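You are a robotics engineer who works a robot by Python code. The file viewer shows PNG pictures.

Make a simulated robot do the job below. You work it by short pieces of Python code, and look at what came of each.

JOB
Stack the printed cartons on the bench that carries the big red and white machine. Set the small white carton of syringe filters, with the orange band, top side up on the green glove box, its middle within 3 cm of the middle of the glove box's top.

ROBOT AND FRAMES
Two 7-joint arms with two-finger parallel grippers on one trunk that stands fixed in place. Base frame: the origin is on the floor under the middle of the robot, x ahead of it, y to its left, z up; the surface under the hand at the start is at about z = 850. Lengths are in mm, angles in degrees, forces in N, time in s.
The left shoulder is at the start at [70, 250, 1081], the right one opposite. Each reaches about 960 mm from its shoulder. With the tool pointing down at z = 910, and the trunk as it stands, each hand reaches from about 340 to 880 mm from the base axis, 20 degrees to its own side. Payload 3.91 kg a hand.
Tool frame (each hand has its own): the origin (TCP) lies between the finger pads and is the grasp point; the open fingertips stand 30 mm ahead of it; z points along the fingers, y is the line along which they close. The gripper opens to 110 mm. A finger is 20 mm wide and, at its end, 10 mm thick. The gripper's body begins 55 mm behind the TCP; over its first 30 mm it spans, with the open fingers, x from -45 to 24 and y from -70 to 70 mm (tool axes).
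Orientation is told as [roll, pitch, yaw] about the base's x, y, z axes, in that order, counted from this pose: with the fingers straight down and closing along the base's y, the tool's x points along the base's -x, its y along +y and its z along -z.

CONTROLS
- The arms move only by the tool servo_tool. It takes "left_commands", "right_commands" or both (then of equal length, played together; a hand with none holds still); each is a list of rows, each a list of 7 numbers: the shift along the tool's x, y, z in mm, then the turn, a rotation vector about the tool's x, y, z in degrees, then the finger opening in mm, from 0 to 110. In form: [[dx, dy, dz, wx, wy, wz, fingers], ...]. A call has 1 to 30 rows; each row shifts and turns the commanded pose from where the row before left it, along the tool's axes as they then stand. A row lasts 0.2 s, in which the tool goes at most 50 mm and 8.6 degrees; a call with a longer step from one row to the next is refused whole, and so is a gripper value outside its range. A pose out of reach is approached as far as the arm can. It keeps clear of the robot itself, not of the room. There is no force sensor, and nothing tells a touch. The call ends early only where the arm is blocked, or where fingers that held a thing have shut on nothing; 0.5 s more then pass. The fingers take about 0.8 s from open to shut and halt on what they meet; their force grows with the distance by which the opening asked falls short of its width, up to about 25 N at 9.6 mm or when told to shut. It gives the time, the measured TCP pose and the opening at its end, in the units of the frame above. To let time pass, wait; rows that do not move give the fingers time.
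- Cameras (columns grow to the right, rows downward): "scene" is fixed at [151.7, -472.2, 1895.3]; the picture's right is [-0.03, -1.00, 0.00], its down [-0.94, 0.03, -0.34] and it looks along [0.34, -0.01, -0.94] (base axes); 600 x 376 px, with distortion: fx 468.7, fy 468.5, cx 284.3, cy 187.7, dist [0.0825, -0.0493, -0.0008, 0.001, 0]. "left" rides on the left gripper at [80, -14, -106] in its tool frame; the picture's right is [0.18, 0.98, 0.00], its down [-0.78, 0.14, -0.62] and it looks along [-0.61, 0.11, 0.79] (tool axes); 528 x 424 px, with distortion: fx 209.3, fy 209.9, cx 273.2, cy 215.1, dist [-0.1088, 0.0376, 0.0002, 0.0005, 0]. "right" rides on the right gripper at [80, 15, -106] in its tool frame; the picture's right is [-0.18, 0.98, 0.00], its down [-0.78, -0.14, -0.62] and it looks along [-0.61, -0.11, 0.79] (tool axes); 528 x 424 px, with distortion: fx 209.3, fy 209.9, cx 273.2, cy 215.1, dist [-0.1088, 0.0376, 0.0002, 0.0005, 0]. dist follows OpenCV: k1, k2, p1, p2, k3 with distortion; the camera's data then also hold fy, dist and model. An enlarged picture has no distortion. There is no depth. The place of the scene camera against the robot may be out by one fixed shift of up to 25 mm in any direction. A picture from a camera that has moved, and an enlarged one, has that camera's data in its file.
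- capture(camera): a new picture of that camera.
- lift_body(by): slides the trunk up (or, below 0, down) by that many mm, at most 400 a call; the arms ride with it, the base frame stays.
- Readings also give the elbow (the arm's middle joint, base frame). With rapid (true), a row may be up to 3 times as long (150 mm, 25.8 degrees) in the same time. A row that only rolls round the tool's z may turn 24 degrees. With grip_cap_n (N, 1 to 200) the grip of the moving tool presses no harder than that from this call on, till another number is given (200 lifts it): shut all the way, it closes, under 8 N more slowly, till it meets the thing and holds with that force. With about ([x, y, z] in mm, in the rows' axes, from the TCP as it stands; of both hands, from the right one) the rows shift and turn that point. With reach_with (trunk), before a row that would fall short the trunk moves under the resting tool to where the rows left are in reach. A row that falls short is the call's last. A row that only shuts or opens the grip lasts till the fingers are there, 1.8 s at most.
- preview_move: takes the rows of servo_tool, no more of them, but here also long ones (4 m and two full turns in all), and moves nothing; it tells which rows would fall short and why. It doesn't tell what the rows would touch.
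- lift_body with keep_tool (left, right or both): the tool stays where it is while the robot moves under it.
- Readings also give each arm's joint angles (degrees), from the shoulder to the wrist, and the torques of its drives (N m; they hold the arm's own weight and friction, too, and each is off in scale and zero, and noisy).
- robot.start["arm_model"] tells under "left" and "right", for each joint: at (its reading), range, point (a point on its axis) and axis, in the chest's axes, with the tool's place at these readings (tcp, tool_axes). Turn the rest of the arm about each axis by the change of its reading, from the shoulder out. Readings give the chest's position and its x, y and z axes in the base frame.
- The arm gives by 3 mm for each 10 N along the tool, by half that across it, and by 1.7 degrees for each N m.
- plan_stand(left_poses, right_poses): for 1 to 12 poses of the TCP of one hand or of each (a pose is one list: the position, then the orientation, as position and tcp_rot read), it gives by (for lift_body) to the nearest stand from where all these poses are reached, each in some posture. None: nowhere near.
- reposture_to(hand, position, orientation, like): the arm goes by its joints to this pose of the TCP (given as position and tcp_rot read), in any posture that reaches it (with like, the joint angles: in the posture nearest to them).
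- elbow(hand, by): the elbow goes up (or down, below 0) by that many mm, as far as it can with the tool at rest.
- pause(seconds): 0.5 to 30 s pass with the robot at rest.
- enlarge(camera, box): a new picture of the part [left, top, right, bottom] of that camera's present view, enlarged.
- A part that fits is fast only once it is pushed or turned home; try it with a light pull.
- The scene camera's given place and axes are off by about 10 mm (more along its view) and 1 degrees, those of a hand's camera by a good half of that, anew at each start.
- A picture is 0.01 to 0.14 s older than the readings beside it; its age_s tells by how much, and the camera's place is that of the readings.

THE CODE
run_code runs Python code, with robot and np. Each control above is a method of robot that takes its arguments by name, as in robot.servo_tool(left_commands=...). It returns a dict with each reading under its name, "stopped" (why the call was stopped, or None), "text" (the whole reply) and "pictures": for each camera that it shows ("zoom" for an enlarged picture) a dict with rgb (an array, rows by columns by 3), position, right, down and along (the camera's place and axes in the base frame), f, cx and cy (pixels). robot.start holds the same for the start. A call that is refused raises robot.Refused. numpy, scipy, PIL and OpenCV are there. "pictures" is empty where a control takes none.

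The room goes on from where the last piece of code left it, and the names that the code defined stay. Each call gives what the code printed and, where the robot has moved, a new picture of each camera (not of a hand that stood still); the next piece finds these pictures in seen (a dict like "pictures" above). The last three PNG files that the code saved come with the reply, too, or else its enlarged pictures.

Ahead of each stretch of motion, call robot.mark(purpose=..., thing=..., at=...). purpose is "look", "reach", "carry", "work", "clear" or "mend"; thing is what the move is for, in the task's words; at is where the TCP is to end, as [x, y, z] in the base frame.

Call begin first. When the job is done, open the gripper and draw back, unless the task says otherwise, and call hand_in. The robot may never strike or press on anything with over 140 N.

Request:
begin()

```text
The code runs in /workdir/runs/start0.
time: 0.0
left_position: [568.0, -108.9, 1191.3]
left_tcp_rot: [0.1, 0.1, 0.0]
left_gripper_width: 110.0
left_joint angles: [109.9, -3.9, -69.7, 62.3, 100.0, -115.2, 72.0]
left_joint torques: [23.5, 2.67, 6.81, 0.16, 0.08, 0.13, -0.06]
left_elbow: [441.7, 203.5, 1221.5]
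right_position: [470.6, -519.6, 1136.7]
right_tcp_rot: [0.1, 0.0, 0.0]
right_gripper_width: 110.0
right_joint angles: [-5.7, 118.4, 18.6, 97.6, 119.8, -96.8, 15.6]
right_joint torques: [9.76, 23.84, 8.9, -6.48, 0.06, -0.22, -0.16]
right_elbow: [106.5, -598.8, 1275.6]
trunk travel left (down, up): [-516.0, 424.0]
chest position: [4.2, -3.3, 1082.0]
chest axes: [[1.0, -0.0004, -0.0034], [0.0004, 1.0, 0.0022], [0.0034, -0.0022, 1.0]]
at 0 s; pictures: scene, right, left
```

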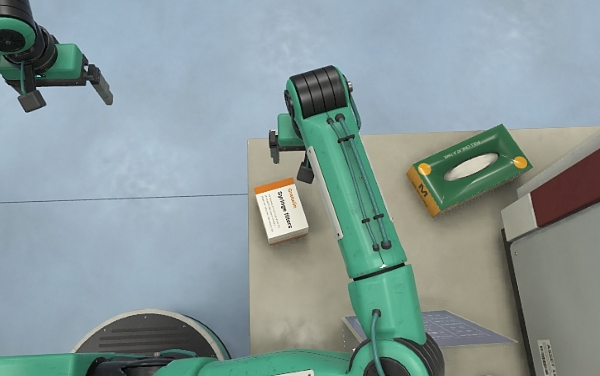

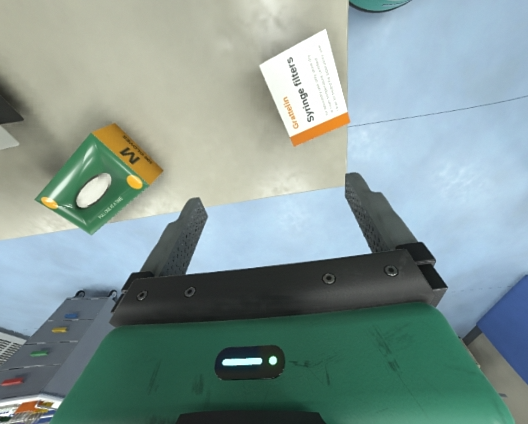

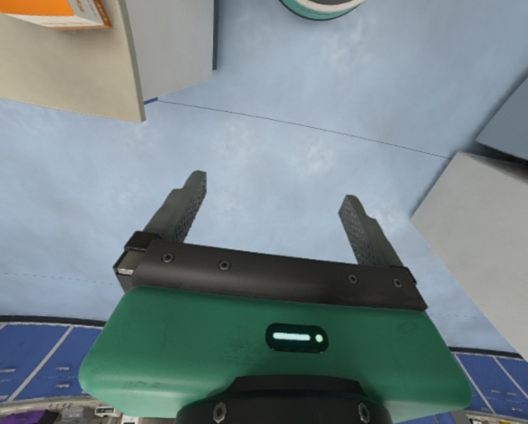

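```python
from PIL import Image
import cv2
print(robot.start.keys())
for k,v in robot.start['pictures'].items():
    print(k,{a:(b if a!='rgb' else b.shape) for a,b in v.items()})
z1=robot.enlarge(camera='scene',box=[235,160,335,260])['pictures']['zoom']
z2=robot.enlarge(camera='scene',box=[395,105,545,230])['pictures']['zoom']
z3=robot.enlarge(camera='right',box=[240,15,380,160])['pictures']['zoom']
for z in (z1,z2,z3): print({a:(b if a!='rgb' else b.shape) for a,b in z.items()})
```

```text
dict_keys(['stopped', 'text', 'time', 'left_position', 'left_tcp_rot', 'left_gripper_width', 'left_joint angles', 'left_joint torques', 'left_elbow', 'right_position', 'right_tcp_rot', 'right_gripper_width', 'right_joint angles', 'right_joint torques', 'right_elbow', 'trunk travel left (down, up)', 'chest position', 'chest axes', 'pictures', 'arm_model'])
scene {'position': array([ 151.7, -472.2, 1895.3]), 'right': array([-0.0327, -0.9995,  0.    ]), 'down': array([-0.9409,  0.0308, -0.3372]), 'along': array([ 0.337 , -0.011 , -0.9414]), 'f': 468.7, 'cx': 284.3, 'cy': 187.7, 'fy': 468.5, 'dist': array([ 0.0825, -0.0493, -0.0008,  0.001 ,  0.    ]), 'model': 'radial', 'age_s': 0.102, 'rgb': (376, 600, 3)}
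right {'position': array([ 390.6, -505.5, 1242.8]), 'right': array([1.776e-01, 9.841e-01, 9.000e-04]), 'down': array([ 0.7768, -0.1408,  0.6139]), 'along': array([ 0.6043, -0.1083, -0.7894]), 'f': 209.3, 'cx': 273.2, 'cy': 215.1, 'fy': 209.9, 'dist': array([-0.1088,  0.0376,  0.0002,  0.0005,  0.    ]), 'model': 'radial', 'age_s': 0.033, 'rgb': (424, 528, 3)}
left {'position': array([ 488.3, -125.2, 1298.4]), 'right': array([-0.1793,  0.9838,  0.001 ]), 'down': array([0.7763, 0.1408, 0.6143]), 'along': array([ 0.6043,  0.1109, -0.789 ]), 'f': 209.3, 'cx': 273.2, 'cy': 215.1, 'fy': 209.9, 'dist': array([-0.1088,  0.0376,  0.0002,  0.0005,  0.    ]), 'model': 'radial', 'age_s': 0.027, 'rgb': (424, 528, 3)}
{'position': array([ 151.7, -472.2, 1895.3]), 'right': array([-0.0327, -0.9995,  0.    ]), 'down': array([-0.9409,  0.0308, -0.3372]), 'along': array([ 0.337 , -0.011 , -0.9414]), 'f': 1767.6, 'cx': 297.3, 'cy': 104.2, 'age_s': 0.102, 'rgb': (377, 600, 3)}
{'position': array([ 151.7, -472.2, 1895.3]), 'right': array([-0.0327, -0.9995,  0.    ]), 'down': array([-0.9409,  0.0308, -0.3372]), 'along': array([ 0.337 , -0.011 , -0.9414]), 'f': 1420.9, 'cx': -253.3, 'cy': 248.8, 'age_s': 0.102, 'rgb': (377, 600, 3)}
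{'position': array([ 390.6, -505.5, 1242.8]), 'right': array([1.776e-01, 9.841e-01, 9.000e-04]), 'down': array([ 0.7768, -0.1408,  0.6139]), 'along': array([ 0.6043, -0.1083, -0.7894]), 'f': 552.1, 'cx': 158.7, 'cy': 571.3, 'age_s': 0.033, 'rgb': (425, 528, 3)}
at 0 s; pictures: 002_zoom.png, 003_zoom.png, 004_zoom.png
```

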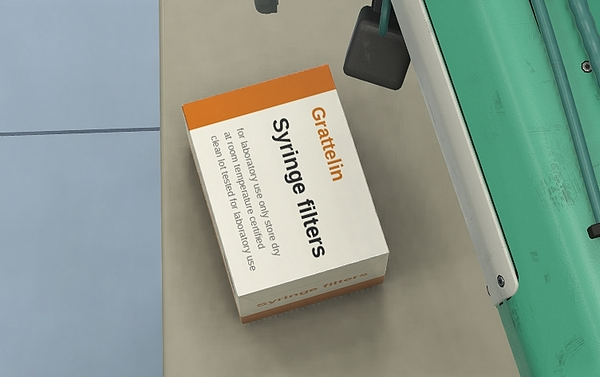

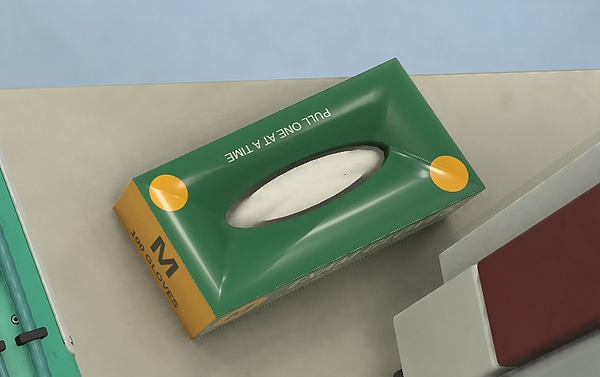

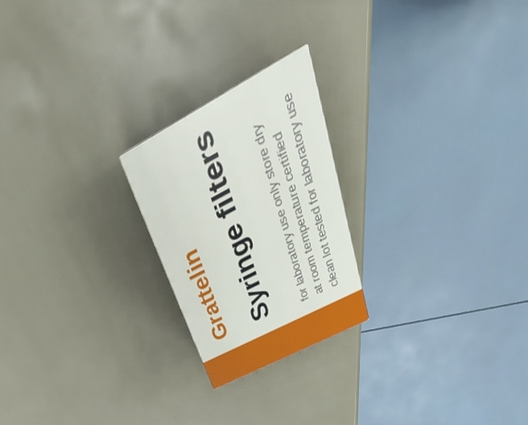

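```python
z4=robot.enlarge(camera='right',box=[20,110,180,245])['pictures']['zoom']
z5=robot.enlarge(camera='left',box=[0,0,170,135])['pictures']['zoom']
z6=robot.enlarge(camera='scene',box=[330,100,600,376])['pictures']['zoom']
for z in (z4,z5,z6): print({a:(b if a!='rgb' else b.shape) for a,b in z.items()})
```

```text
{'position': array([ 390.6, -505.5, 1242.8]), 'right': array([1.776e-01, 9.841e-01, 9.000e-04]), 'down': array([ 0.7768, -0.1408,  0.6139]), 'along': array([ 0.6043, -0.1083, -0.7894]), 'f': 611.2, 'cx': 803.9, 'cy': 330.9, 'age_s': 0.033, 'rgb': (425, 528, 3)}
{'position': array([ 488.3, -125.2, 1298.4]), 'right': array([-0.1793,  0.9838,  0.001 ]), 'down': array([0.7763, 0.1408, 0.6143]), 'along': array([ 0.6043,  0.1109, -0.789 ]), 'f': 593.6, 'cx': 830.5, 'cy': 660.9, 'age_s': 0.027, 'rgb': (425, 528, 3)}
{'position': array([ 151.7, -472.2, 1895.3]), 'right': array([-0.0327, -0.9995,  0.    ]), 'down': array([-0.9409,  0.0308, -0.3372]), 'along': array([ 0.337 , -0.011 , -0.9414]), 'f': 645.2, 'cx': 173.8, 'cy': 120.1, 'age_s': 0.102, 'rgb': (377, 600, 3)}
at 0 s; pictures: 005_zoom.png, 006_zoom.png, 007_zoom.png
```

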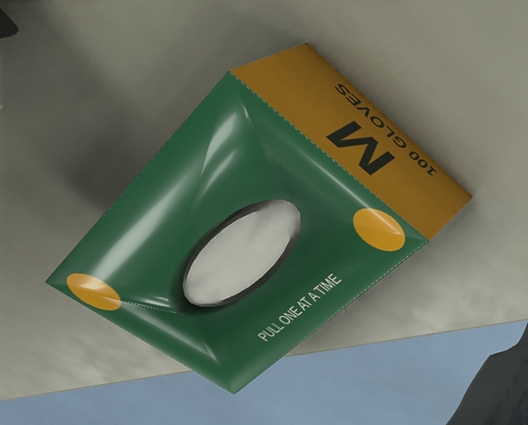

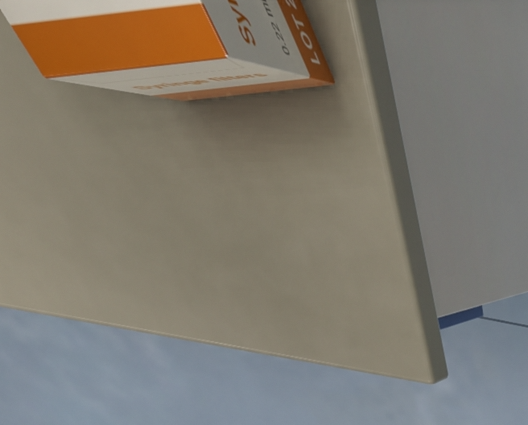

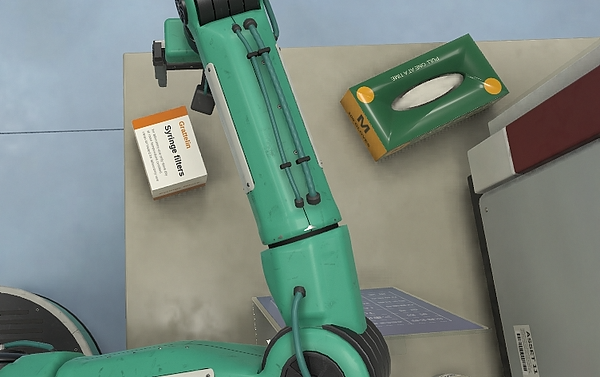

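```python
np.set_printoptions(precision=1,suppress=True)
def ray(c,p):
    if 'dist' in c:
        K=np.array([[c['f'],0,c['cx']],[0,c.get('fy',c['f']),c['cy']],[0,0,1]])
        x,y=cv2.undistortPoints(np.array([[p]],float),K,np.array(c['dist']))[0,0]
    else: x,y=(p[0]-c['cx'])/c['f'],(p[1]-c['cy'])/c['f']
    d=c['right']*x+c['down']*y+c['along']
    return np.array(c['position'],float),d/np.linalg.norm(d)
def tri(*obs):
    A=np.zeros((3,3));b=np.zeros(3);rs=[ray(c,p) for c,p in obs]
    for o,d in rs:
        M=np.eye(3)-np.outer(d,d);A+=M;b+=M@o
    P=np.linalg.solve(A,b)
    return P,np.array([np.linalg.norm(np.cross(P-o,d)) for o,d in rs])
def onz(c,p,z):
    o,d=ray(c,p);return o+d*(z-o[2])/d[2]
def proj(c,P):
    v=np.array(P)-c['position'];q=np.array([v@c['right'],v@c['down'],v@c['along']])
    if 'dist' in c:
        K=np.array([[c['f'],0,c['cx']],[0,c.get('fy',c['f']),c['cy']],[0,0,1]])
        return cv2.projectPoints(q[None],np.zeros(3),np.zeros(3),K,np.array(c['dist']))[0][0,0]
    return np.array([c['cx']+c['f']*q[0]/q[2],c['cy']+c['f']*q[1]/q[2]])
cs=[(182,104),(328,64),(389,252),(238,295)]
cr=[(369,319),(213,388),(119,157),(307,44)]
for a,b in zip(cs,cr): print('carton',*tri((z1,a),(z3,b)))
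print('L0',tri((z1,cs[0]),(z3,cr[0]),(z5,(226,57))),tri((z3,cr[0]),(z5,(226,57))))
print('L1',tri((z1,cs[1]),(z3,cr[1]),(z5,(47,78))),tri((z3,cr[1]),(z5,(47,78))))
gs=[(133,179),(396,57),(485,188),(217,317)]
gr=[(429,241),(234,394),(46,283),(229,70)]
for a,b in zip(gs,gr): print('glove',*tri((z2,a),(z4,b)))
for a,b in zip([(113,208),(193,340)],[(473,196),(306,42)]): print('glove bottom',*tri((z2,a),(z4,b)))
S=robot.start['pictures']
print('bench corner',tri((S['scene'],(248,139)),(S['right'],(346,186)),(z5,(434,381))))
```

```text
carton [ 476.1 -420.9  976.5] [6.5 6.5]
carton [ 452.2 -498.6 1093.4] [6.6 6.6]
carton [ 392.3 -524.6  986.2] [4.1 4.1]
carton [ 373.6 -448.6  976.4] [0.8 0.8]
L0 (array([ 492.3, -408.7,  918.5]), array([13.1,  6.6,  6.7])) (array([ 487.5, -404.5,  916.2]), array([0.1, 0.1]))
L1 (array([ 516.3, -497. ,  912.9]), array([12.5,  5.5,  7.1])) (array([ 510.9, -493.5,  911.8]), array([0.9, 0.9]))
glove [ 548.  -778.6  897.1] [7.1 7.1]
glove [ 642.2 -995.9  901.6] [7. 7.]
glove [  528.  -1037.6   906.8] [7.4 7.4]
glove [ 432.  -818.4  910.7] [8.8 8.8]
glove bottom [ 548.7 -778.5  832.2] [8.2 8.2]
glove bottom [ 432.3 -818.5  849.4] [9. 9.]
bench corner (array([ 649.5, -391.1,  839.4]), array([13. ,  5.2,  9.1]))
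at 0 s; pictures: none, as the robot has not moved
```

```python
from scipy.optimize import least_squares
from scipy.spatial.transform import Rotation as Rot
def adj(c,d):
    R=Rot.from_rotvec(np.radians(d[3:6])).as_matrix()
    e=dict(c);e['position']=c['position']+d[:3]
    for k in('right','down','along'): e[k]=R@c[k]
    return e
def corner(b,sx,sy,z):
    cx,cy,yaw,L,W=b[:5];a=np.radians(yaw)
    return np.array([cx+sx*L/2*np.cos(a)-sy*W/2*np.sin(a),cy+sx*L/2*np.sin(a)+sy*W/2*np.cos(a),z])
sg=[(1,1),(1,-1),(-1,-1),(-1,1)]
obs=[]
for s,a,b in zip(sg,cs,cr): obs+=[('s',z1,a,'c',s,1),('r',z3,b,'c',s,1)]
obs+=[('l',z5,(226,57),'c',sg[0],1),('l',z5,(47,78),'c',sg[1],1),('l',z5,(334,83),'c',sg[0],0),('l',z5,(184,101),'c',sg[1],0),
 ('s',z1,(243,324),'c',sg[3],0),('s',z1,(383,282),'c',sg[2],0)]
for s,a,b in zip(sg,gs,gr): obs+=[('s',z2,a,'g',s,1),('r',z4,b,'g',s,1)]
obs+=[('s',z2,(113,208),'g',sg[0],0),('s',z2,(193,340),'g',sg[3],0),('r',z4,(473,196),'g',sg[0],0),('r',z4,(306,42),'g',sg[3],0)]
def res(x):
    D={'s':x[0:6],'r':x[6:12],'l':x[12:18]};B={'c':x[18:24],'g':x[24:30]};z0=x[30]
    r=[]
    for k,c,p,b,s,t in obs:
        r+=list((proj(adj(c,D[k]),corner(B[b],*s,z0+t*B[b][5]))-p)/1.5)
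    r+=list(x[0:3]/15)+list(x[3:6]/1)+list(x[6:9]/4)+list(x[9:12]/.5)+list(x[12:15]/4)+list(x[15:18]/.5)+[(z0-850)/10]
    return np.array(r)
x0=np.r_[np.zeros(18),440,-465,15,110,85,65,540,-905,22,125,240,65,850]
sol=least_squares(res,x0);x=sol.x
print(x[:18].reshape(3,6));print(x[18:24],x[24:30],x[30]);print(sol.fun)
sd=np.sqrt(np.diag(np.linalg.inv(sol.jac.T@sol.jac)));print(sd[18:])
print(robot.start['arm_model']['right'])
```

```text
[[-7.5  4.1 -2.2  0.2  0.5  0.1]
 [ 1.4  0.4 -2.9 -0.2  0.2 -0. ]
 [-0.9 -0.7  3.3 -0.5  0.2 -0.1]]
[ 438.8 -466.5   14.8  118.5   88.7   73.3] [ 525.3 -895.2   23.7  118.8  232.9   61.5] 848.6315076400253
[ 0.1  0.3 -0.8 -0.1 -0.  -0.3  0.7  0.2 -0.  -0.2  0.2 -0.3  0.1  0.5
  0.1  0.1  0.3 -0.1 -0.5  0.5  0.2 -0.1 -0.  -0.3 -0.4 -0.4  0.3  0.
 -0.1 -0.1  0.1 -0.6 -0.3  0.4  0.6  0.   0.7 -0.3 -0.4 -0.3  0.1  0.
 -0.2  0.5  0.   0.1 -0.6 -0.  -0.3  0.1  0.1  0.2 -0.5  0.3 -0.1  0.2
  0.5  0.1  0.4  0.1 -0.7 -0.3  0.4 -0.  -0.2 -0.2  0.8 -1.   0.4 -0.2
 -0.1]
[3.3 3.5 0.4 1.5 1.1 1.5 4.8 7.7 0.4 1.6 3.5 1.3 5.7]
{'at': [-5.69, 118.44, 18.63, 97.63, 119.76, -96.82, 15.63], 'range': [[-66.0, 170.0], [-23.0, 147.0], [-147.0, 147.0], [2.0, 144.0], [-164.0, 164.0], [-115.0, 115.0], [-172.0, 172.0]], 'point': [[66.3, -172.0, 0.9], [66.3, -247.6, 1.1], [71.8, -353.0, 58.2], [103.9, -595.9, 195.3], [220.6, -581.2, 219.9], [461.0, -513.8, 251.0], [461.3, -514.0, 196.0]], 'axis': [[0.0, -1.0, 0.0022], [-0.9954, 0.0002, 0.0958], [0.0456, -0.8783, 0.476], [-0.2382, 0.4532, 0.859], [0.9555, 0.2678, 0.1236], [0.2693, -0.963, 0.0049], [0.006, -0.0035, -1.0]], 'slides': [False, False, False, False, False, False, False], 'tcp': [462.1, -514.4, 61.0], 'tool_axes': [[-1.0, 0.0001, -0.006], [0.0002, 1.0, -0.0035], [0.006, -0.0035, -1.0]]}
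at 0 s; pictures: none, as the robot has not moved
```

```python
Ds,Dr,Dl=x[0:6],x[6:12],x[12:18];C=x[18:24].copy();G=x[24:30].copy();z0=x[30]
z7=robot.enlarge(camera='scene',box=[330,270,540,376])['pictures']['zoom']
z8=robot.enlarge(camera='scene',box=[460,120,600,270])['pictures']['zoom']
z9=robot.enlarge(camera='right',box=[0,40,150,200])['pictures']['zoom']
sc=adj(S['scene'],Ds)
for p in [(502,230),(530,372),(502,210),(517,190),(345,317),(445,310),(517,342)]:
    print(p,[onz(sc,p,z) for z in (849,950,1050)])
print('oval',tri((adj(z2,Ds),(307,186)),(adj(z4,Dr),(243,252))))
R0=np.diag([-1.,1,-1])
def RR(rpy): return Rot.from_euler('xyz',rpy,degrees=True).as_matrix()@R0
print(RR([0,-25,14.8])*100)
for pit in (0,-10,-15,-20,-25,-30):
    try: print(pit,robot.plan_stand(right_poses=[[439,-466,897,0,pit,14.8],[525,-895,960,0,pit,-66.3],[525,-895,1010,0,pit,-66.3]])['text'])
    except Exception as e: print(pit,e)
```

```text
(502, 230) [array([ 391.8, -961.9,  849. ]), array([ 367.8, -914.1,  950. ]), array([ 344.1, -866.9, 1050. ])]
(530, 372) [array([  96.8, -960.9,  849. ]), array([ 101.4, -913.3,  950. ]), array([ 105.9, -866.1, 1050. ])]
(502, 210) [array([ 438.4, -970.5,  849. ]), array([ 409.9, -921.9,  950. ]), array([ 381.8, -873.8, 1050. ])]
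(517, 190) [array([  485.3, -1012.9,   849. ]), array([ 452.3, -960.2,  950. ]), array([ 419.7, -908. , 1050. ])]
(345, 317) [array([ 211.3, -596.7,  849. ]), array([ 204.8, -584.2,  950. ]), array([ 198.4, -571.9, 1050. ])]
(445, 310) [array([ 220.8, -810.1,  849. ]), array([ 213.4, -777. ,  950. ]), array([ 206.1, -744.3, 1050. ])]
(517, 342) [array([ 154.3, -947. ,  849. ]), array([ 153.3, -900.7,  950. ]), array([ 152.3, -854.8, 1050. ])]
oval (array([ 526.6, -898.6,  897.4]), array([1.3, 1.3]))
[[-87.6 -25.5  40.9]
 [-23.2  96.7  10.8]
 [-42.3   0.  -90.6]]
0 by: None
-10 by: None
-15 by: None
-20 by: 100.0
-25 by: 0.0
-30 by: 0.0
at 0 s; pictures: scene, 008_zoom.png, 009_zoom.png, 010_zoom.png
```

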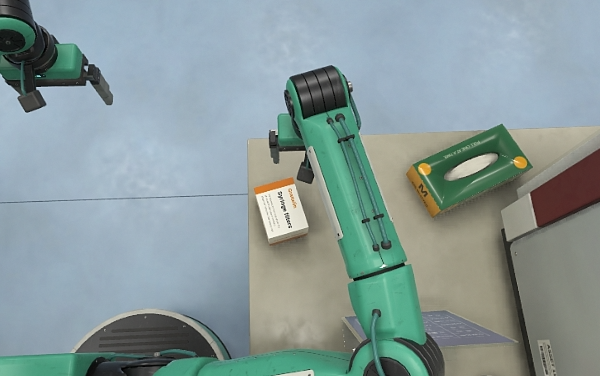

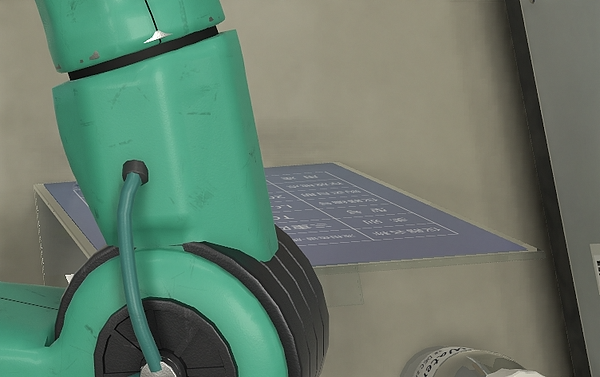

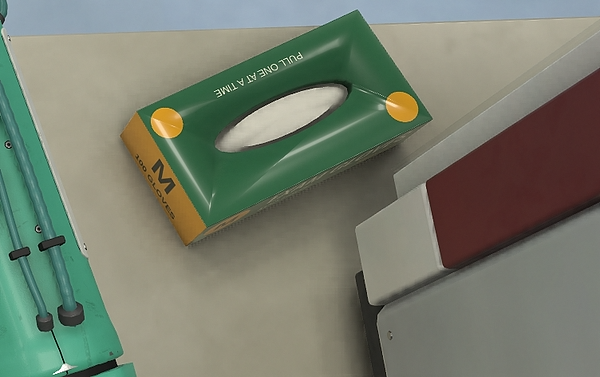

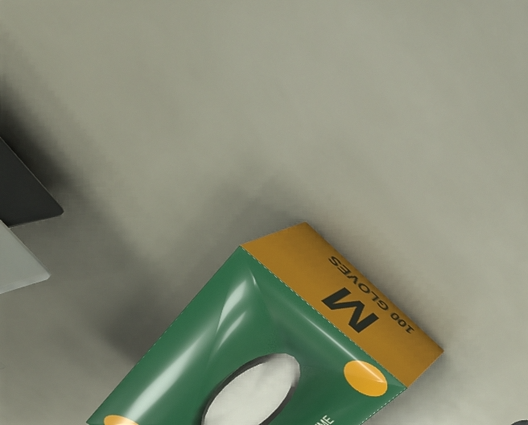

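```python
print('machine corner',tri((adj(z8,Ds),(355,227)),(adj(z9,Dr),(50,276))))
print('machine foot',tri((adj(z8,Ds),(355,273)),(adj(z9,Dr),(63,212))))
z10=robot.enlarge(camera='scene',box=[0,0,160,125])['pictures']['zoom']
z11=robot.enlarge(camera='scene',box=[240,60,400,190])['pictures']['zoom']
def rows_from(p0,r0,poses):
    rows=[];p=np.array(p0,float);R=RR(r0)
    for P,rp,g in poses:
        Rn=RR(rp)
        rows.append([float(v) for v in np.r_[R.T@(np.array(P)-p),np.degrees(Rot.from_matrix(R.T@Rn).as_rotvec()),g]])
        p=np.array(P,float);R=Rn
    return rows
st=robot.start
for pit in(-25,-30):
    P=[([425,-470,990],[0,pit,14.8],110),([439,-466,897],[0,pit,14.8],110),([445,-480,1000],[0,pit,10],110),([500,-680,1010],[0,pit,-28],110),([525,-890,1000],[0,pit,-66.3],110),([525,-895,957],[0,pit,-66.3],110),([500,-830,1070],[0,pit,-66.3],110)]
    print(robot.preview_move(right_commands=rows_from(st['right_position'],st['right_tcp_rot'],P))['text'])
```

```text
machine corner (array([ 418.3, -935.3,  917.6]), array([0.2, 0.2]))
machine foot (array([ 389. , -950.3,  869.9]), array([0.4, 0.4]))
every row is in reach
every row is in reach
at 0 s; pictures: scene, 018_zoom.png, 019_zoom.png
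```

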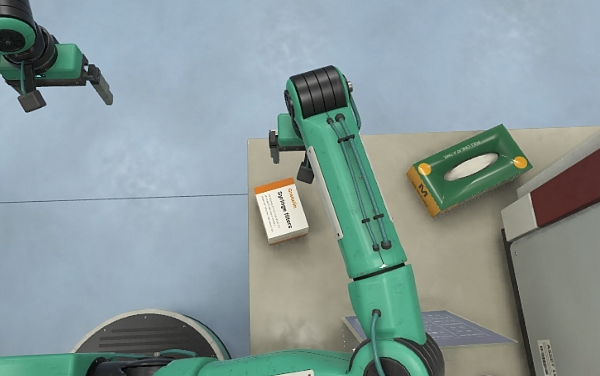

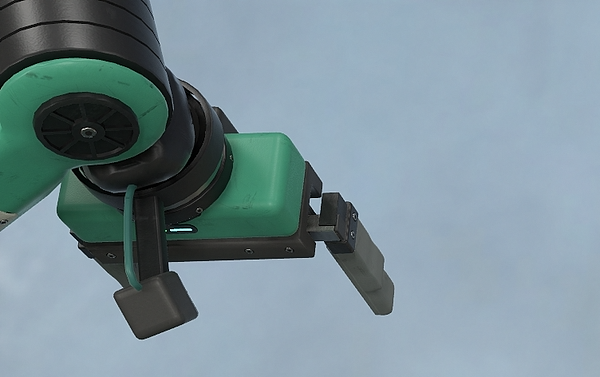

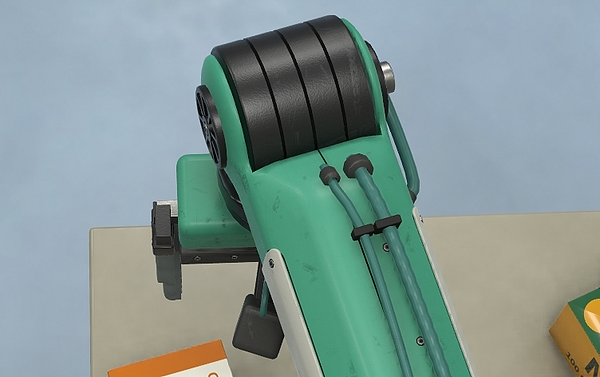

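```python
c7=adj(z7,Ds)
bl=onz(c7,(35,185),852);br=onz(c7,(337,162),852);e=(br-bl)/np.linalg.norm(br-bl)
o,d=ray(c7,(538,250));tr=o+d*((br-o)@e)/(d@e);tl=tr-(br-bl)
print(bl,br,tr,tl,np.linalg.norm(br-bl),np.linalg.norm(tr-br),proj(c7,tl))
r=robot.preview_move(right_commands=rows_from(st['right_position'],st['right_tcp_rot'],P[:2]));print({k:v for k,v in r.items() if k!='pictures'})
M=st['arm_model']['right'];CP=np.array(st['chest position']);CA=np.array(st['chest axes']).T
def fk(q,lift=0):
    R=np.eye(3);t=np.zeros(3);pts=[];axs=[]
    for i in range(7):
        p=np.array(M['point'][i]);a=np.array(M['axis'][i]);a/=np.linalg.norm(a)
        pts.append(R@p+t);axs.append(R@a)
        Ri=Rot.from_rotvec(a*np.radians(q[i]-M['at'][i])).as_matrix()
        t=R@(p-Ri@p)+t;R=R@Ri
    w=lambda v:CA@v+CP+[0,0,lift]
    return w(R@np.array(M['tcp'])+t),CA@R@np.array(M['tool_axes']).T,np.array([w(p) for p in pts]),np.array([CA@a for a in axs])
q0=np.array(st['right_joint angles']);print(fk(q0)[0],fk(q0)[2])
lo,hi=np.array(M['range']).T
def ik(q,P,R,lift=0):
    q=q.copy()
    for _ in range(40):
        p,Rc,pts,axs=fk(q,lift)
        er=np.r_[(P-p)/300,Rot.from_matrix(R@Rc.T).as_rotvec()]
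        if np.linalg.norm(er)<1e-3:break
        J=np.array([np.r_[np.cross(a,p-c)/300,a] for c,a in zip(pts,axs)]).T
        q=np.clip(q+np.degrees(J.T@np.linalg.solve(J@J.T+1e-3*np.eye(6),er)),lo,hi)
    return q
SP=np.array([bl+(br-bl)*a+(tl-bl)*b for a in np.linspace(0,1,12) for b in np.linspace(0,1,16)])
def segd(a,b,X):
    t=np.clip((X-a)@(b-a)/((b-a)@(b-a)),0,1);return np.linalg.norm(X-a-t[:,None]*(b-a),axis=1).min()
def clr(pts): return min(segd(pts[1],pts[3],SP),segd(pts[3],pts[4],SP),segd(pts[4],pts[5],SP))
def sim(q,p,rp,P,lift=0):
    p=np.array(p,float);rp=np.array(rp,float)
    for Pn,rn,g in P:
        m=1e9
        for s in np.linspace(0,1,11)[1:]:
            q=ik(q,p+(np.array(Pn)-p)*s,RR(rp+(np.array(rn)-rp)*s),lift);m=min(m,clr(fk(q,lift)[2]))
        p=np.array(Pn,float);rp=np.array(rn,float)
        print(Pn,q,'elbow',fk(q,lift)[2][3],'clr',round(m))
pit=-27
P=[([425,-470,990],[0,pit,14.8],110),([439,-466,897],[0,pit,14.8],110),([445,-480,1000],[0,pit,10],110),([480,-680,1010],[0,pit,-35],110),([522,-888,1000],[0,pit,-66.3],110),([525,-895,957],[0,pit,-66.3],110),([500,-830,1070],[0,pit,-66.3],110)]
for lift in(0,100,150,200,250):
    print('lift',lift);sim(q0,np.array(st['right_position'])+[0,0,lift],st['right_tcp_rot'],P,lift)
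```

```text
[ 210.6 -589.5  852. ] [ 220.1 -812.9  852. ] [ 151.4 -815.8 1140.2] [ 141.9 -592.4 1140.2] 223.63948226672676 296.2372545772099 [112.2 283.1]
{'stopped': None, 'text': 'every row is in reach', 'every row is in reach': ''}
[ 466.4 -518.2 1140. ] [[  70.4 -175.3 1082.3]
 [  70.4 -250.9 1082.3]
 [  76.1 -356.5 1139.1]
 [ 108.5 -599.8 1275.4]
 [ 225.3 -585.3 1299.6]
 [ 465.9 -518.3 1330. ]
 [ 466.  -518.3 1275. ]]
lift 0
[425, -470, 990] [   4.4   61.4   30.8  128.6   78.7 -108.    11.3] elbow [ 101.3 -607.1  901.7] clr 7
[439, -466, 897] [  -4.6   53.    27.4  128.6   66.3 -100.3    4.7] elbow [  69.1 -575.9  848.1] clr 11
[445, -480, 1000] [   8.9   63.8   25.7  125.6   76.8 -107.1   15.2] elbow [ 114.2 -613.8  918.6] clr 5
[480, -680, 1010] [   9.7   70.5   24.9  101.6   57.6 -104.5   31.2] elbow [ 109.3 -630.9  961.7] clr 2
[522, -888, 1000] [ 56.8  68.7 -14.5  54.9  36.5 -93.6  31.3] elbow [ 206.3 -621.9 1016.4] clr 4
[525, -895, 957] [ 51.1  68.4 -13.2  53.7  38.2 -88.8  32.3] elbow [ 200.4 -621.2 1002.2] clr 16
[500, -830, 1070] [  55.9   72.3  -12.2   69.4   39.9 -106.    37.3] elbow [ 185.1 -630.8 1028.1] clr 3
lift 100
[425, -470, 990] [-10.   53.2  31.2 129.8  67.2 -98.3   4. ] elbow [  46.8 -577.5  951.7] clr 4
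[439, -466, 897] [-14.6  47.   23.4 125.6  56.7 -88.2  -1.6] elbow [  20.9 -548.8  919.2] clr 39
[445, -480, 1000] [ -5.3  55.   27.6 127.2  65.4 -98.9   8.6] elbow [  67.5 -583.9  959.7] clr 25
[480, -680, 1010] [  0.7  60.3  28.2 103.5  48.7 -98.3  28.2] elbow [  90.2 -603.2  992.8] clr 3
[522, -888, 1000] [ 38.5  64.8  -1.1  56.8  34.4 -86.5  33. ] elbow [ 192.2 -612.7 1061. ] clr 3
[525, -895, 957] [ 36.4  63.   -1.1  53.3  34.  -81.6  32.7] elbow [ 194.4 -607.2 1047.6] clr 24
[500, -830, 1070] [ 30.8  69.2   5.3  73.9  39.2 -98.8  40.5] elbow [ 159.2 -625.5 1071.8] clr 3
lift 150
[425, -470, 990] [ 27.3 104.9 -49.8 128.7  76.4 -39.3  21.8] elbow [  41.2 -641.4 1316.8] clr 112
[439, -466, 897] [ 23.   94.  -54.8 122.5  60.7 -36.6  28.5] elbow [  76.4 -651.2 1247.4] clr 54
[445, -480, 1000] [ 28.8 102.4 -47.4 126.4  76.  -44.1  25.8] elbow [  47.7 -644.8 1301.3] clr 60
[480, -680, 1010] [ 29.4 100.  -45.6 102.9  73.6 -53.7  50.9] elbow [  55.2 -647.4 1287.5] clr 116
[522, -888, 1000] [ 44.1  75.4 -35.6  55.8  57.7 -71.7  44. ] elbow [ 160.1 -635.1 1162.9] clr 28
[525, -895, 957] [ 42.5  72.5 -36.4  51.2  57.3 -67.1  43. ] elbow [ 170.9 -629.  1146.2] clr 24
[500, -830, 1070] [ 40.   85.5 -34.2  74.6  63.3 -78.6  54.6] elbow [ 110.  -648.9 1210.6] clr 22
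lift 200
[425, -470, 990] [ 18.5 101.5 -48.5 126.5  66.9 -34.7  27.3] elbow [  62.3 -646.  1348.1] clr 130
[439, -466, 897] [ 15.2  89.1 -52.  118.4  53.6 -34.2  31.2] elbow [  87.9 -650.7 1264.4] clr 67
[445, -480, 1000] [ 20.3  99.3 -46.3 124.4  67.7 -39.4  30.3] elbow [  65.7 -648.  1334.5] clr 74
[480, -680, 1010] [ 22.6  97.6 -45.  101.4  69.1 -48.5  54.4] elbow [  68.4 -649.3 1323.6] clr 136
[522, -888, 1000] [ 39.9  73.3 -35.9  53.5  58.  -66.5  45. ] elbow [ 163.4 -630.9 1196.1] clr 59
[525, -895, 957] [ 39.6  69.6 -36.6  47.5  57.1 -62.2  42.9] elbow [ 178.6 -621.8 1176.5] clr 51
[500, -830, 1070] [ 33.8  85.  -34.8  74.2  63.8 -72.4  57.2] elbow [ 109.4 -648.5 1253.3] clr 51
lift 250
[425, -470, 990] [ 15.6  96.2 -50.8 123.2  58.2 -32.9  31.1] elbow [  75.  -650.3 1362.4] clr 138
[439, -466, 897] [ 13.   83.7 -53.6 113.5  47.9 -32.2  32.4] elbow [  95.2 -646.8 1276.9] clr 76
[445, -480, 1000] [ 17.5  94.5 -49.  121.5  59.7 -37.1  33.6] elbow [  77.8 -650.9 1352. ] clr 83
[480, -680, 1010] [ 20.6  93.6 -47.3  98.9  63.9 -45.3  57.2] elbow [  79.3 -651.1 1346.8] clr 147
[522, -888, 1000] [ 38.9  71.  -39.9  49.8  59.2 -60.9  45.5] elbow [ 171.5 -625.1 1231.1] clr 95
[525, -895, 957] [ 39.6  66.3 -40.4  41.9  58.3 -56.5  42.3] elbow [ 192.  -612.1 1209.1] clr 85
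[500, -830, 1070] [ 32.1  83.6 -39.1  72.8  63.6 -66.7  59.4] elbow [ 113.5 -647.2 1292.5] clr 85
at 0 s; pictures: scene
```

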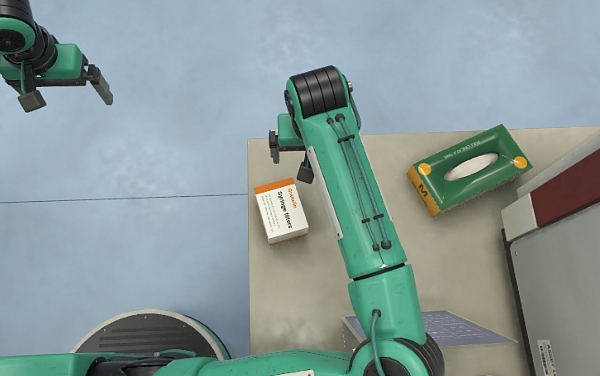

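```python
def swivel(pts):
    s,e,w=pts[1],pts[3],pts[5];a=(w-s)/np.linalg.norm(w-s)
    up=np.array([0,0,1.])-a[2]*a;up/=np.linalg.norm(up);out=np.cross(a,up)
    return np.degrees(np.arctan2((e-s)@up,(e-s)@out))
def iks(q,P,R,sw,lift):
    def f(q):
        p,Rc,pts,_=fk(q,lift)
        return np.r_[P-p,300*Rot.from_matrix(R@Rc.T).as_rotvec(),swivel(pts)-sw]
    s=least_squares(f,np.clip(q,lo+1,hi-1),bounds=(lo,hi),max_nfev=40);return s.x,np.linalg.norm(s.fun)
print(swivel(fk(q0)[2]))
for sw in(30,45,60,75):
    q,e=iks(q0,fk(q0)[0],fk(q0)[1],sw,0);print('start',sw,q,round(e,1),fk(q)[2][3])
for lift in(0,150,250):
  for sw in(30,45,60,75):
    out=[]
    for i in(1,3,5):
        q,e=iks(np.array([40,100,-70,100,70,-40,40.]),np.array(P[i][0]),RR(P[i][1]),sw,lift)
        print(lift,sw,i,q,round(e,1),fk(q,lift)[2][3],round(clr(fk(q,lift)[2])))
```

```text
14.023776917343564
start 30 [ -1.6 129.7   4.2  97.6 129.6 -86.6   8.5] 0.0 [  97.5 -557.7 1338.5]
start 45 [ -1.9 140.6  -6.   97.6 140.2 -78.3   0.2] 0.0 [ 100.3 -506.6 1389.2]
start 60 [ -3.2 147.  -11.5  97.5 147.2 -74.1  -5.7] 6.0 [ 108.5 -472.1 1414.1]
start 75 [ -3.4 147.  -11.6  97.4 147.4 -74.1  -5.8] 20.9 [ 109.7 -472.2 1413.9]
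0 30 1 [ 11.3 114.8 -30.7 128.5  89.9 -35.2  18.7] 0.0 [  56.  -618.3 1241.3] 50
0 30 3 [ 10.7 120.  -24.7 101.6  99.1 -52.   41.8] 0.0 [  52.5 -601.6 1275. ] 113
0 30 5 [ 132.    73.  -147.    52.1   90.6  -64.3   43.8] 11.3 [ 176.1 -630.3 1155.2] 24
0 45 1 [ -1.1 126.2 -27.5 128.5  97.  -21.3  16.9] 0.0 [  92.5 -579.1 1311. ] 106
0 45 3 [  2.1 130.  -27.6 101.6 111.1 -40.3  37.5] 0.0 [  78.9 -563.2 1333. ] 156
0 45 5 [-37.6 117.2   0.1  53.7 114.5 -52.3  41.5] 0.0 [ 197.6 -606.7 1215.2] 77
0 60 1 [-10.2 137.7 -28.2 128.5 119.4  -7.9  -0.4] 0.0 [ 138.9 -526.9 1364.4] 156
0 60 3 [ -5.8 139.7 -32.1 101.6 128.7 -29.9  27.1] 0.0 [ 117.3 -517.5 1377.6] 191
0 60 5 [-38.9 123.7 -12.3  53.7 131.1 -46.4  36.5] 0.0 [ 222.6 -586.3 1239.9] 111
0 75 1 [-13.8 142.8 -28.9 128.7 164.   -3.9 -42.6] 8.8 [ 162.1 -500.5 1381.9] 177
0 75 3 [-12.  147.  -36.3 101.6 150.2 -23.6  10.9] 3.2 [ 154.6 -478.7 1400.9] 214
0 75 5 [-42.2 129.9 -23.2  53.7 149.9 -41.9  28.7] 0.0 [ 252.2 -563.1 1255.4] 143
150 30 1 [-14.4  99.8 -22.1 122.5  58.4 -30.   35.5] 0.0 [ 103.3 -646.4 1286.9] 87
150 30 3 [  4.5 107.9 -29.9 102.9  79.  -43.5  54.2] 0.0 [  78.7 -634.7 1346.7] 158
150 30 5 [ 104.7   74.  -135.    51.2   92.3  -49.2   48.6] 0.0 [ 193.6 -631.6 1250.1] 114
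150 45 1 [-29.4 111.9 -15.7 122.5  46.5 -19.1  55.5] 0.0 [ 157.8 -624.1 1348.7] 138
150 45 3 [ -9.4 117.9 -27.  102.9  85.7 -31.5  56.9] 0.0 [ 116.9 -608.8 1406. ] 198
150 45 5 [ 109.9   71.2 -147.    50.2  100.   -46.    47.5] 7.7 [ 206.9 -626.2 1264. ] 129
150 60 1 [-37.  124.1 -17.1 122.5   8.8 -12.3 101. ] 0.0 [ 217.4 -585.7 1396. ] 182
150 60 3 [-19.1 127.9 -28.7 102.9  94.6 -19.3  56.8] 0.0 [ 164.6 -572.7 1451.6] 229
150 60 5 [ 108.3   70.1 -147.    48.2  102.6  -45.8   46. ] 21.9 [ 214.7 -623.4 1262.4] 131
150 75 1 [-43.2 136.1 -20.3 122.5 -38.6 -16.2 156.2] 0.0 [ 278.  -533.6 1425.8] 215
150 75 3 [-27.5 137.6 -32.4 102.9 117.6  -7.6  42.3] 0.0 [ 218.4 -528.6 1480.2] 250
150 75 5 [ 106.6   68.9 -147.    46.   105.5  -45.7   44.2] 36.0 [ 222.8 -620.3 1260.2] 132
250 30 1 [  79.8   83.8 -125.2  113.5   43.1  -26.9   42.8] 0.0 [ 126.6 -646.9 1310.6] 106
250 30 3 [-12.1  99.  -20.7  98.9  66.1 -39.1  61.5] 0.0 [ 100.2 -647.1 1383.1] 180
250 30 5 [  73.2   70.  -107.5   41.9   90.6  -43.1   47.1] 0.0 [ 216.7 -620.4 1281.9] 159
250 45 1 [  98.8   80.8 -147.   113.2   38.4  -24.    50.7] 10.3 [ 146.6 -644.1 1327.2] 122
250 45 3 [-26.4 109.5 -17.   98.9  68.5 -28.2  69.7] 0.0 [ 144.4 -630.  1438.5] 216
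250 45 5 [  85.5   67.4 -133.    41.9  105.4  -37.6   45.9] 0.0 [ 236.  -614.7 1305.5] 185
250 60 1 [  98.2   80.3 -147.   112.9   37.1  -23.6   52.2] 25.0 [ 150.  -643.4 1327. ] 123
250 60 3 [-34.7 119.9 -19.7  98.9  67.1 -17.2  81.2] 0.0 [ 196.  -601.1 1480.9] 243
250 60 5 [  90.2   64.4 -147.    41.1  117.5  -34.3   42.9] 5.0 [ 252.7 -607.2 1316.1] 201
250 75 1 [  97.7   79.8 -147.   112.6   35.8  -23.2   53.7] 39.7 [ 153.2 -642.8 1326.7] 124
250 75 3 [-41.8 130.1 -24.1  98.9  45.5  -7.  112.7] 0.0 [ 251.5 -562.2 1507.6] 259
250 75 5 [  88.3   63.3 -147.    38.4  121.4  -34.7   40.1] 19.1 [ 259.3 -603.4 1310.1] 199
at 0 s; pictures: none, as the robot has not moved
```

```python
pit=-27.
GP=np.array([C[0],C[1],898.]);GR=np.array([0,pit,C[2]])
robot.mark(purpose='reach',thing='small white carton of syringe filters',at=[float(v) for v in GP])
def show(r):
    global cur
    cur=r;q=np.array(r['right_joint angles']);L=r['chest position'][2]-CP[2];pts=fk(q,L)[2]
    print(r['stopped'],r['time'],r['right_position'],r['right_tcp_rot'],r['right_gripper_width'],q,'elbow',r['right_elbow'],'lift',round(L),'sw',round(swivel(pts)),'clr',round(clr(pts)))
show(robot.elbow(hand='right',by=100))
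show(robot.lift_body(by=200,keep_tool='right'))
print(cur['text'])
```

```text
None 1.3 [470.6, -519.9, 1136.2] [0.2, 0.0, 0.0] 110.0 [ -1.6 137.6  -3.5  97.7 137.1 -80.3   2.7] elbow [99.3, -518.1, 1378.2] lift -1 sw 41 clr 218
None 4.7 [469.4, -520.0, 1135.3] [0.1, 0.0, 0.0] 110.0 [-14.7 130.8  -9.9 109.1 125.  -55.7   9.9] elbow [155.0, -554.5, 1525.7] lift 199 sw 47 clr 326
time: 4.7
left_position: [569.1, -109.4, 1391.2]
left_tcp_rot: [0.1, 0.1, 0.0]
left_gripper_width: 110.0
left_joint angles: [109.7, -3.9, -69.5, 62.6, 99.8, -115.3, 72.2]
left_joint torques: [22.95, 2.84, 6.03, -0.49, 0.06, 0.34, 0.06]
left_elbow: [441.5, 204.5, 1423.3]
right_position: [469.4, -520.0, 1135.3]
right_tcp_rot: [0.1, 0.0, 0.0]
right_gripper_width: 110.0
right_joint angles: [-14.7, 130.8, -9.9, 109.1, 125.0, -55.7, 9.9]
right_joint torques: [10.81, 20.3, 7.4, -6.07, -0.02, -0.16, -0.11]
right_elbow: [155.0, -554.5, 1525.7]
trunk travel left (down, up): [-716.0, 224.0]
chest position: [5.5, -2.3, 1281.2]
chest axes: [[1.0, 0.0, -0.0036], [0.0, 1.0, 0.0022], [0.0036, -0.0022, 1.0]]
at 5 s; pictures: scene, left
```

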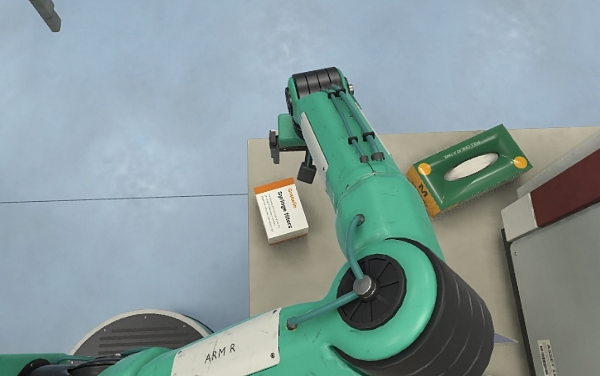

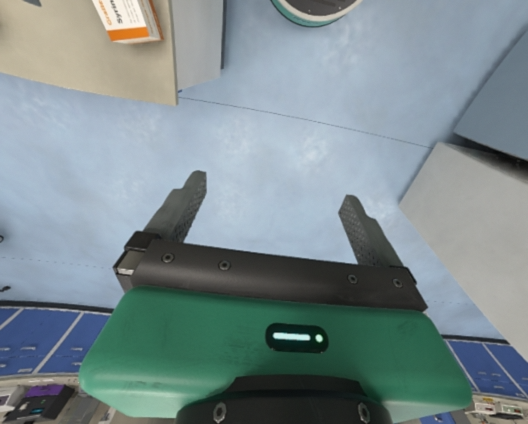

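```python
PRE=GP-85*RR(GR)[:,2]
P=[(PRE,GR,110),(GP,GR,110),([445,-480,1000],[0,pit,10],110),([480,-680,1010],[0,pit,-35],110),([522,-888,1000],[0,pit,-66.3],110),([525,-895,957],[0,pit,-66.3],110),([500,-830,1070],[0,pit,-66.3],110)]
sim(np.array(cur['right_joint angles']),cur['right_position'],cur['right_tcp_rot'],P,199)
print(robot.preview_move(right_commands=rows_from(cur['right_position'],cur['right_tcp_rot'],P))['text'])
```

```text
[ 401.5 -476.4  973.7] [ -8.1 112.5 -35.5 127.6  52.2 -18.9  46.9] elbow [ 106.5 -625.  1419.9] clr 151
[ 438.8 -466.5  898. ] [-19.9  88.3 -15.9 118.6  54.4 -35.2  29.6] elbow [  82.5 -650.7 1258.8] clr 62
[445, -480, 1000] [-11.6 111.9 -24.4 124.5  64.6 -24.8  42.4] elbow [ 116.6 -625.1 1416.7] clr 79
[480, -680, 1010] [ -9.9 108.6 -24.6 101.4  74.9 -35.5  60.7] elbow [ 108.8 -632.7 1396.2] clr 182
[522, -888, 1000] [-62.9 111.   18.8  53.6 105.6 -41.5  49.4] elbow [ 212.1 -622.  1332.7] clr 169
[525, -895, 957] [-66.  120.8   1.5  48.1 137.9 -30.3  37.3] elbow [ 265.8 -594.5 1346.5] clr 190
[500, -830, 1070] [-38.2 129.6 -24.8  74.2 130.3 -28.1  50.2] elbow [ 238.2 -564.7 1465.3] clr 222
every row is in reach
at 5 s; pictures: scene
```

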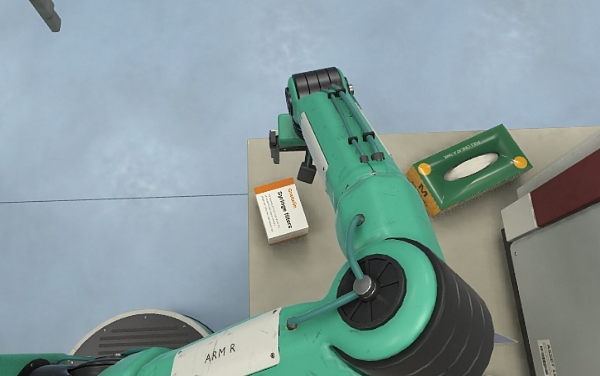

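```python
from scipy.interpolate import PchipInterpolator, CubicSpline
def path(way,n,p0=None,r0=None,g0=None,ease=0.7):
    p0=cur['right_position'] if p0 is None else p0;r0=cur['right_tcp_rot'] if r0 is None else r0
    g0=way[0][2] if g0 is None else g0
    W=np.array([np.r_[p0,r0,g0]]+[np.r_[p,r,g] for p,r,g in way],float)
    d=np.sqrt((np.diff(W[:,:3],axis=0)**2).sum(1)+(4*np.linalg.norm(np.diff(W[:,3:6],axis=0),axis=1))**2)
    s=np.r_[0,np.cumsum(d)]/d.sum();f=PchipInterpolator(s,W)
    t=np.arange(1,n+1)/n;u=(1-ease)*t+ease*(3*t**2-2*t**3)
    Q=f(u);return rows_from(p0,r0,[(w[:3],w[3:6],min(110,max(0,w[6]))) for w in Q]),Q
rows,Q=path([(PRE,GR,110)],8);print(np.array(rows))
show(robot.servo_tool(right_commands=rows))
```

```text
[[  4.6   2.9  10.9  -0.   -1.8  -1.  110. ]
 [  8.4   5.2  18.6  -0.1  -3.2  -1.7 110. ]
 [ 11.9   7.   23.2  -0.3  -4.   -2.2 110. ]
 [ 14.7   8.2  24.8  -0.5  -4.5  -2.4 110. ]
 [ 16.2   8.6  23.7  -0.7  -4.5  -2.4 110. ]
 [ 15.9   8.2  20.2  -0.7  -4.   -2.1 110. ]
 [ 13.3   6.6  15.   -0.7  -3.2  -1.6 110. ]
 [  8.    4.    8.3  -0.4  -1.8  -0.9 110. ]]
None 7.5 [399.6, -475.8, 975.3] [-0.3, -26.8, 14.9] 110.0 [ -5.7 112.5 -37.3 128.8  51.9 -19.8  46.9] elbow [100.6, -622.3, 1420.5] lift 201 sw 44 clr 151
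at 8 s; pictures: scene, right
```

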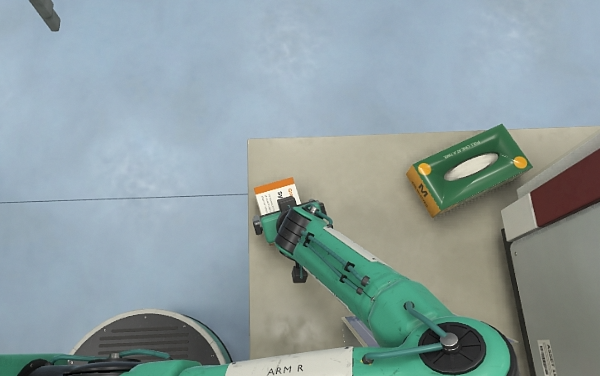

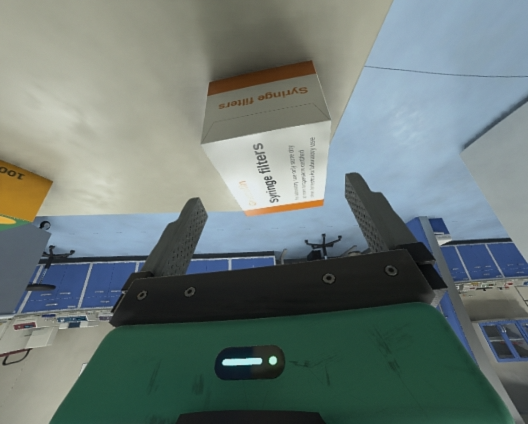

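```python
h1=seen['right']
y1=robot.enlarge(camera='right',box=[160,45,380,230])['pictures']['zoom']
c=adj(y1,Dr)
for s in sg: print(s,proj(c,corner(C,*s,z0+C[5])),proj(c,corner(C,*s,z0)))
qn=np.array(cur['right_joint angles']);pn,Rn,_,_=fk(qn,201);off=pn-np.array(cur['right_position']);print(off)
for sw in(44,50,55,60):
    q,e=iks(qn,pn,Rn,sw,201);print('sw',sw,q,fk(q,201)[2][3])
    sim(q,pn,cur['right_tcp_rot'],[(pn+(GP+off-pn)*s,GR,110) for s in(.25,.5,.75,1)],201)
```

```text
(1, 1) [372.8 368.6] [351.8 262.1]
(1, -1) [211.4 391.4] [209.4 286.2]
(-1, -1) [106.3 235. ] [122.3  94.2]
(-1, 1) [389.3 182. ] [351.5  42.9]
[-2.6  2.   4.5]
sw 44 [ -5.8 112.5 -37.3 128.8  51.8 -19.8  47. ] [ 100.4 -625.  1423.2]
[ 406.8 -471.5  960.5] [ -8.9 108.1 -33.7 126.6  51.6 -22.2  45.3] elbow [ 104.2 -634.6 1393.4] clr 140
[ 416.6 -469.2  941.2] [-12.  103.2 -29.5 124.3  51.6 -25.2  42.6] elbow [ 104.3 -642.7 1359.6] clr 125
[ 426.3 -466.9  921.9] [-14.9  97.2 -24.9 121.9  52.5 -29.1  38. ] elbow [  98.6 -648.8 1319.5] clr 103
[ 436.1 -464.6  902.5] [-15.3  89.7 -21.4 119.3  53.6 -34.3  31.6] elbow [  85.8 -651.  1269.6] clr 70
sw 50 [-13.  116.8 -33.7 128.8  42.  -15.7  59.6] [ 124.9 -613.  1445.7]
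[ 406.8 -471.5  960.5] [-17.6 113.2 -29.  126.6  42.  -17.5  58.2] elbow [ 132.1 -622.4 1420. ] clr 156
[ 416.6 -469.2  941.2] [-23.3 109.6 -23.1 124.3  42.3 -19.6  56.4] elbow [ 137.4 -630.3 1392.9] clr 148
[ 426.3 -466.9  921.9] [-30.8 106.2 -15.3 121.9  42.9 -21.6  53.9] elbow [ 141.2 -636.6 1364.9] clr 138
[ 436.1 -464.6  902.5] [-41.7 103.5  -4.2 119.3  43.  -23.1  52.1] elbow [ 146.3 -640.3 1338.7] clr 128
sw 55 [-17.9 120.4 -31.8 128.8  28.9 -12.9  75. ] [ 146.  -601.2 1462.4]
[ 406.8 -471.5  960.5] [-23.1 117.6 -27.1 126.6  29.  -14.3  74.1] elbow [ 156.3 -609.6 1439.7] clr 168
[ 416.6 -469.2  941.2] [-29.1 115.1 -21.4 124.3  29.1 -15.9  73.2] elbow [ 165.8 -616.4 1416.6] clr 164
[ 426.3 -466.9  921.9] [-36.2 112.9 -14.7 121.9  29.1 -17.1  72.2] elbow [ 175.  -621.4 1393.9] clr 160
[ 436.1 -464.6  902.5] [-44.3 111.4  -7.  119.3  28.8 -18.   71.8] elbow [ 184.7 -624.4 1372.1] clr 157
sw 60 [-22.1 124.2 -30.8 128.8  10.2 -11.3  95.9] [ 167.7 -587.7 1477.1]
[ 406.8 -471.5  960.5] [-27.5 122.  -26.1 126.6  10.4 -12.6  95.5] elbow [ 180.6 -594.9 1456.5] clr 178
[ 416.6 -469.2  941.2] [-33.4 120.2 -21.  124.3  10.6 -13.8  95. ] elbow [ 193.3 -600.3 1435.9] clr 178
[ 426.3 -466.9  921.9] [-39.8 118.8 -15.3 121.9  10.7 -14.9  94.6] elbow [ 205.3 -604.2 1415.4] clr 178
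[ 436.1 -464.6  902.5] [-46.5 117.8  -9.3 119.3  10.7 -15.7  94.4] elbow [ 217.  -606.5 1395.2] clr 178
at 8 s; pictures: 032_zoom.png
```

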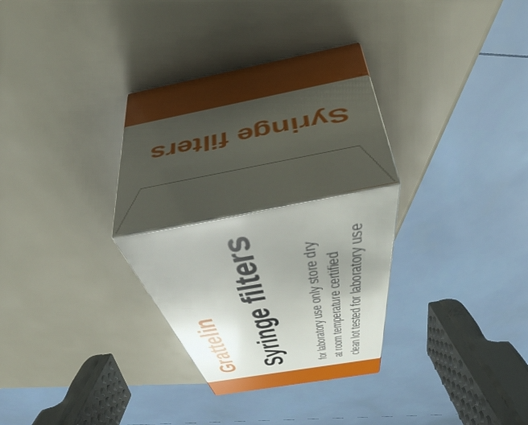

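```python
def adjh(c,d):
    B=np.array([c['right'],c['down'],c['along']]).T
    return adj(c,np.r_[B@d[:3],B@d[3:]])
obs2=obs+[('r',y1,(380,372),'c',sg[0],1),('r',y1,(215,395),'c',sg[1],1),('r',y1,(113,237),'c',sg[2],1),('r',y1,(399,183),'c',sg[3],1),('r',y1,(128,95),'c',sg[2],0),('r',y1,(359,42),'c',sg[3],0)]
Tp=np.array(cur['right_position']);TR=RR(cur['right_tcp_rot'])
def res2(x):
    D={'s':x[0:6],'r':x[6:12],'l':x[12:18]};B={'c':x[18:24],'g':x[24:30]};z0=x[30]
    r=[]
    for k,c,p,b,s,t in obs2:
        r+=list((proj((adj if k=='s' else adjh)(c,D[k]),corner(B[b],*s,z0+t*B[b][5]))-p)/1.5)
    c=adjh(y1,D['r']);a,w,zz=x[31:34]
    for p,t in [((112,354),(a,-w,zz)),((131,393),(-a,-w,zz)),((428,302),(a,w,zz)),((427,342),(-a,w,zz))]:
        r+=list((proj(c,Tp+TR@np.array(t))-p)/3)
    r+=list(x[0:3]/15)+list(x[3:6]/1)+list(x[6:9]/4)+list(x[9:12]/.5)+list(x[12:15]/4)+list(x[15:18]/.5)+[(z0-850)/10,(a-8)/3,(w-55)/1,(zz-30)/2]
    return np.array(r)
sol=least_squares(res2,np.r_[x[:6],np.zeros(12),x[18:31],8,55,30]);x2=sol.x
print(x2[:18].reshape(3,6));print(x2[18:24],x2[24:30],x2[30:]);print(sol.fun)
print(np.sqrt(np.diag(np.linalg.inv(sol.jac.T@sol.jac)))[18:])
```

```text
[[-10.3   3.8  -2.6   0.4   0.7  -0.1]
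 [  0.6  -4.8  -1.5   0.4  -0.2   0.2]
 [  0.7  -1.1  -6.2   0.4  -0.5   0.1]]
[ 431.9 -464.3   14.5  118.3   88.4   73.4] [ 515.4 -891.3   23.4  118.2  231.    61.4] [849.9   8.3  55.1  29.8]
[ 0.   0.2 -0.6 -0.2 -0.1 -0.5  1.1  0.1 -0.1 -0.1  0.7 -0.5 -0.   0.6
  0.2  0.2  0.3 -0.3 -0.6  0.3  0.3  0.   0.1 -0.1 -0.2 -0.5  0.4 -0.1
  0.  -0.   0.2 -0.8 -0.5  0.4  0.5  0.4  0.4 -0.2 -0.7 -0.2  0.1  0.1
  0.   0.3  0.3  0.1 -0.4 -0.1 -0.3  0.2  0.2  0.4 -1.1 -0.6  0.4 -0.2
 -0.3  0.2  0.6 -0.1 -0.7 -0.1 -0.4  0.4  0.2  0.  -0.3 -0.8  0.1 -0.1
  0.   0.8 -0.7  0.3 -0.2  0.4  0.7 -0.1  0.1 -1.2 -0.4  0.9 -0.4  0.5
  0.2 -0.3 -1.6  0.9 -1.1  0.2 -0.   0.1  0.1 -0.1]
[1.2 0.6 0.3 0.7 0.5 0.7 2.1 2.8 0.3 0.9 2.1 1.1 1.2 0.6 0.7 1.6]
at 8 s; pictures: none, as the robot has not moved
```

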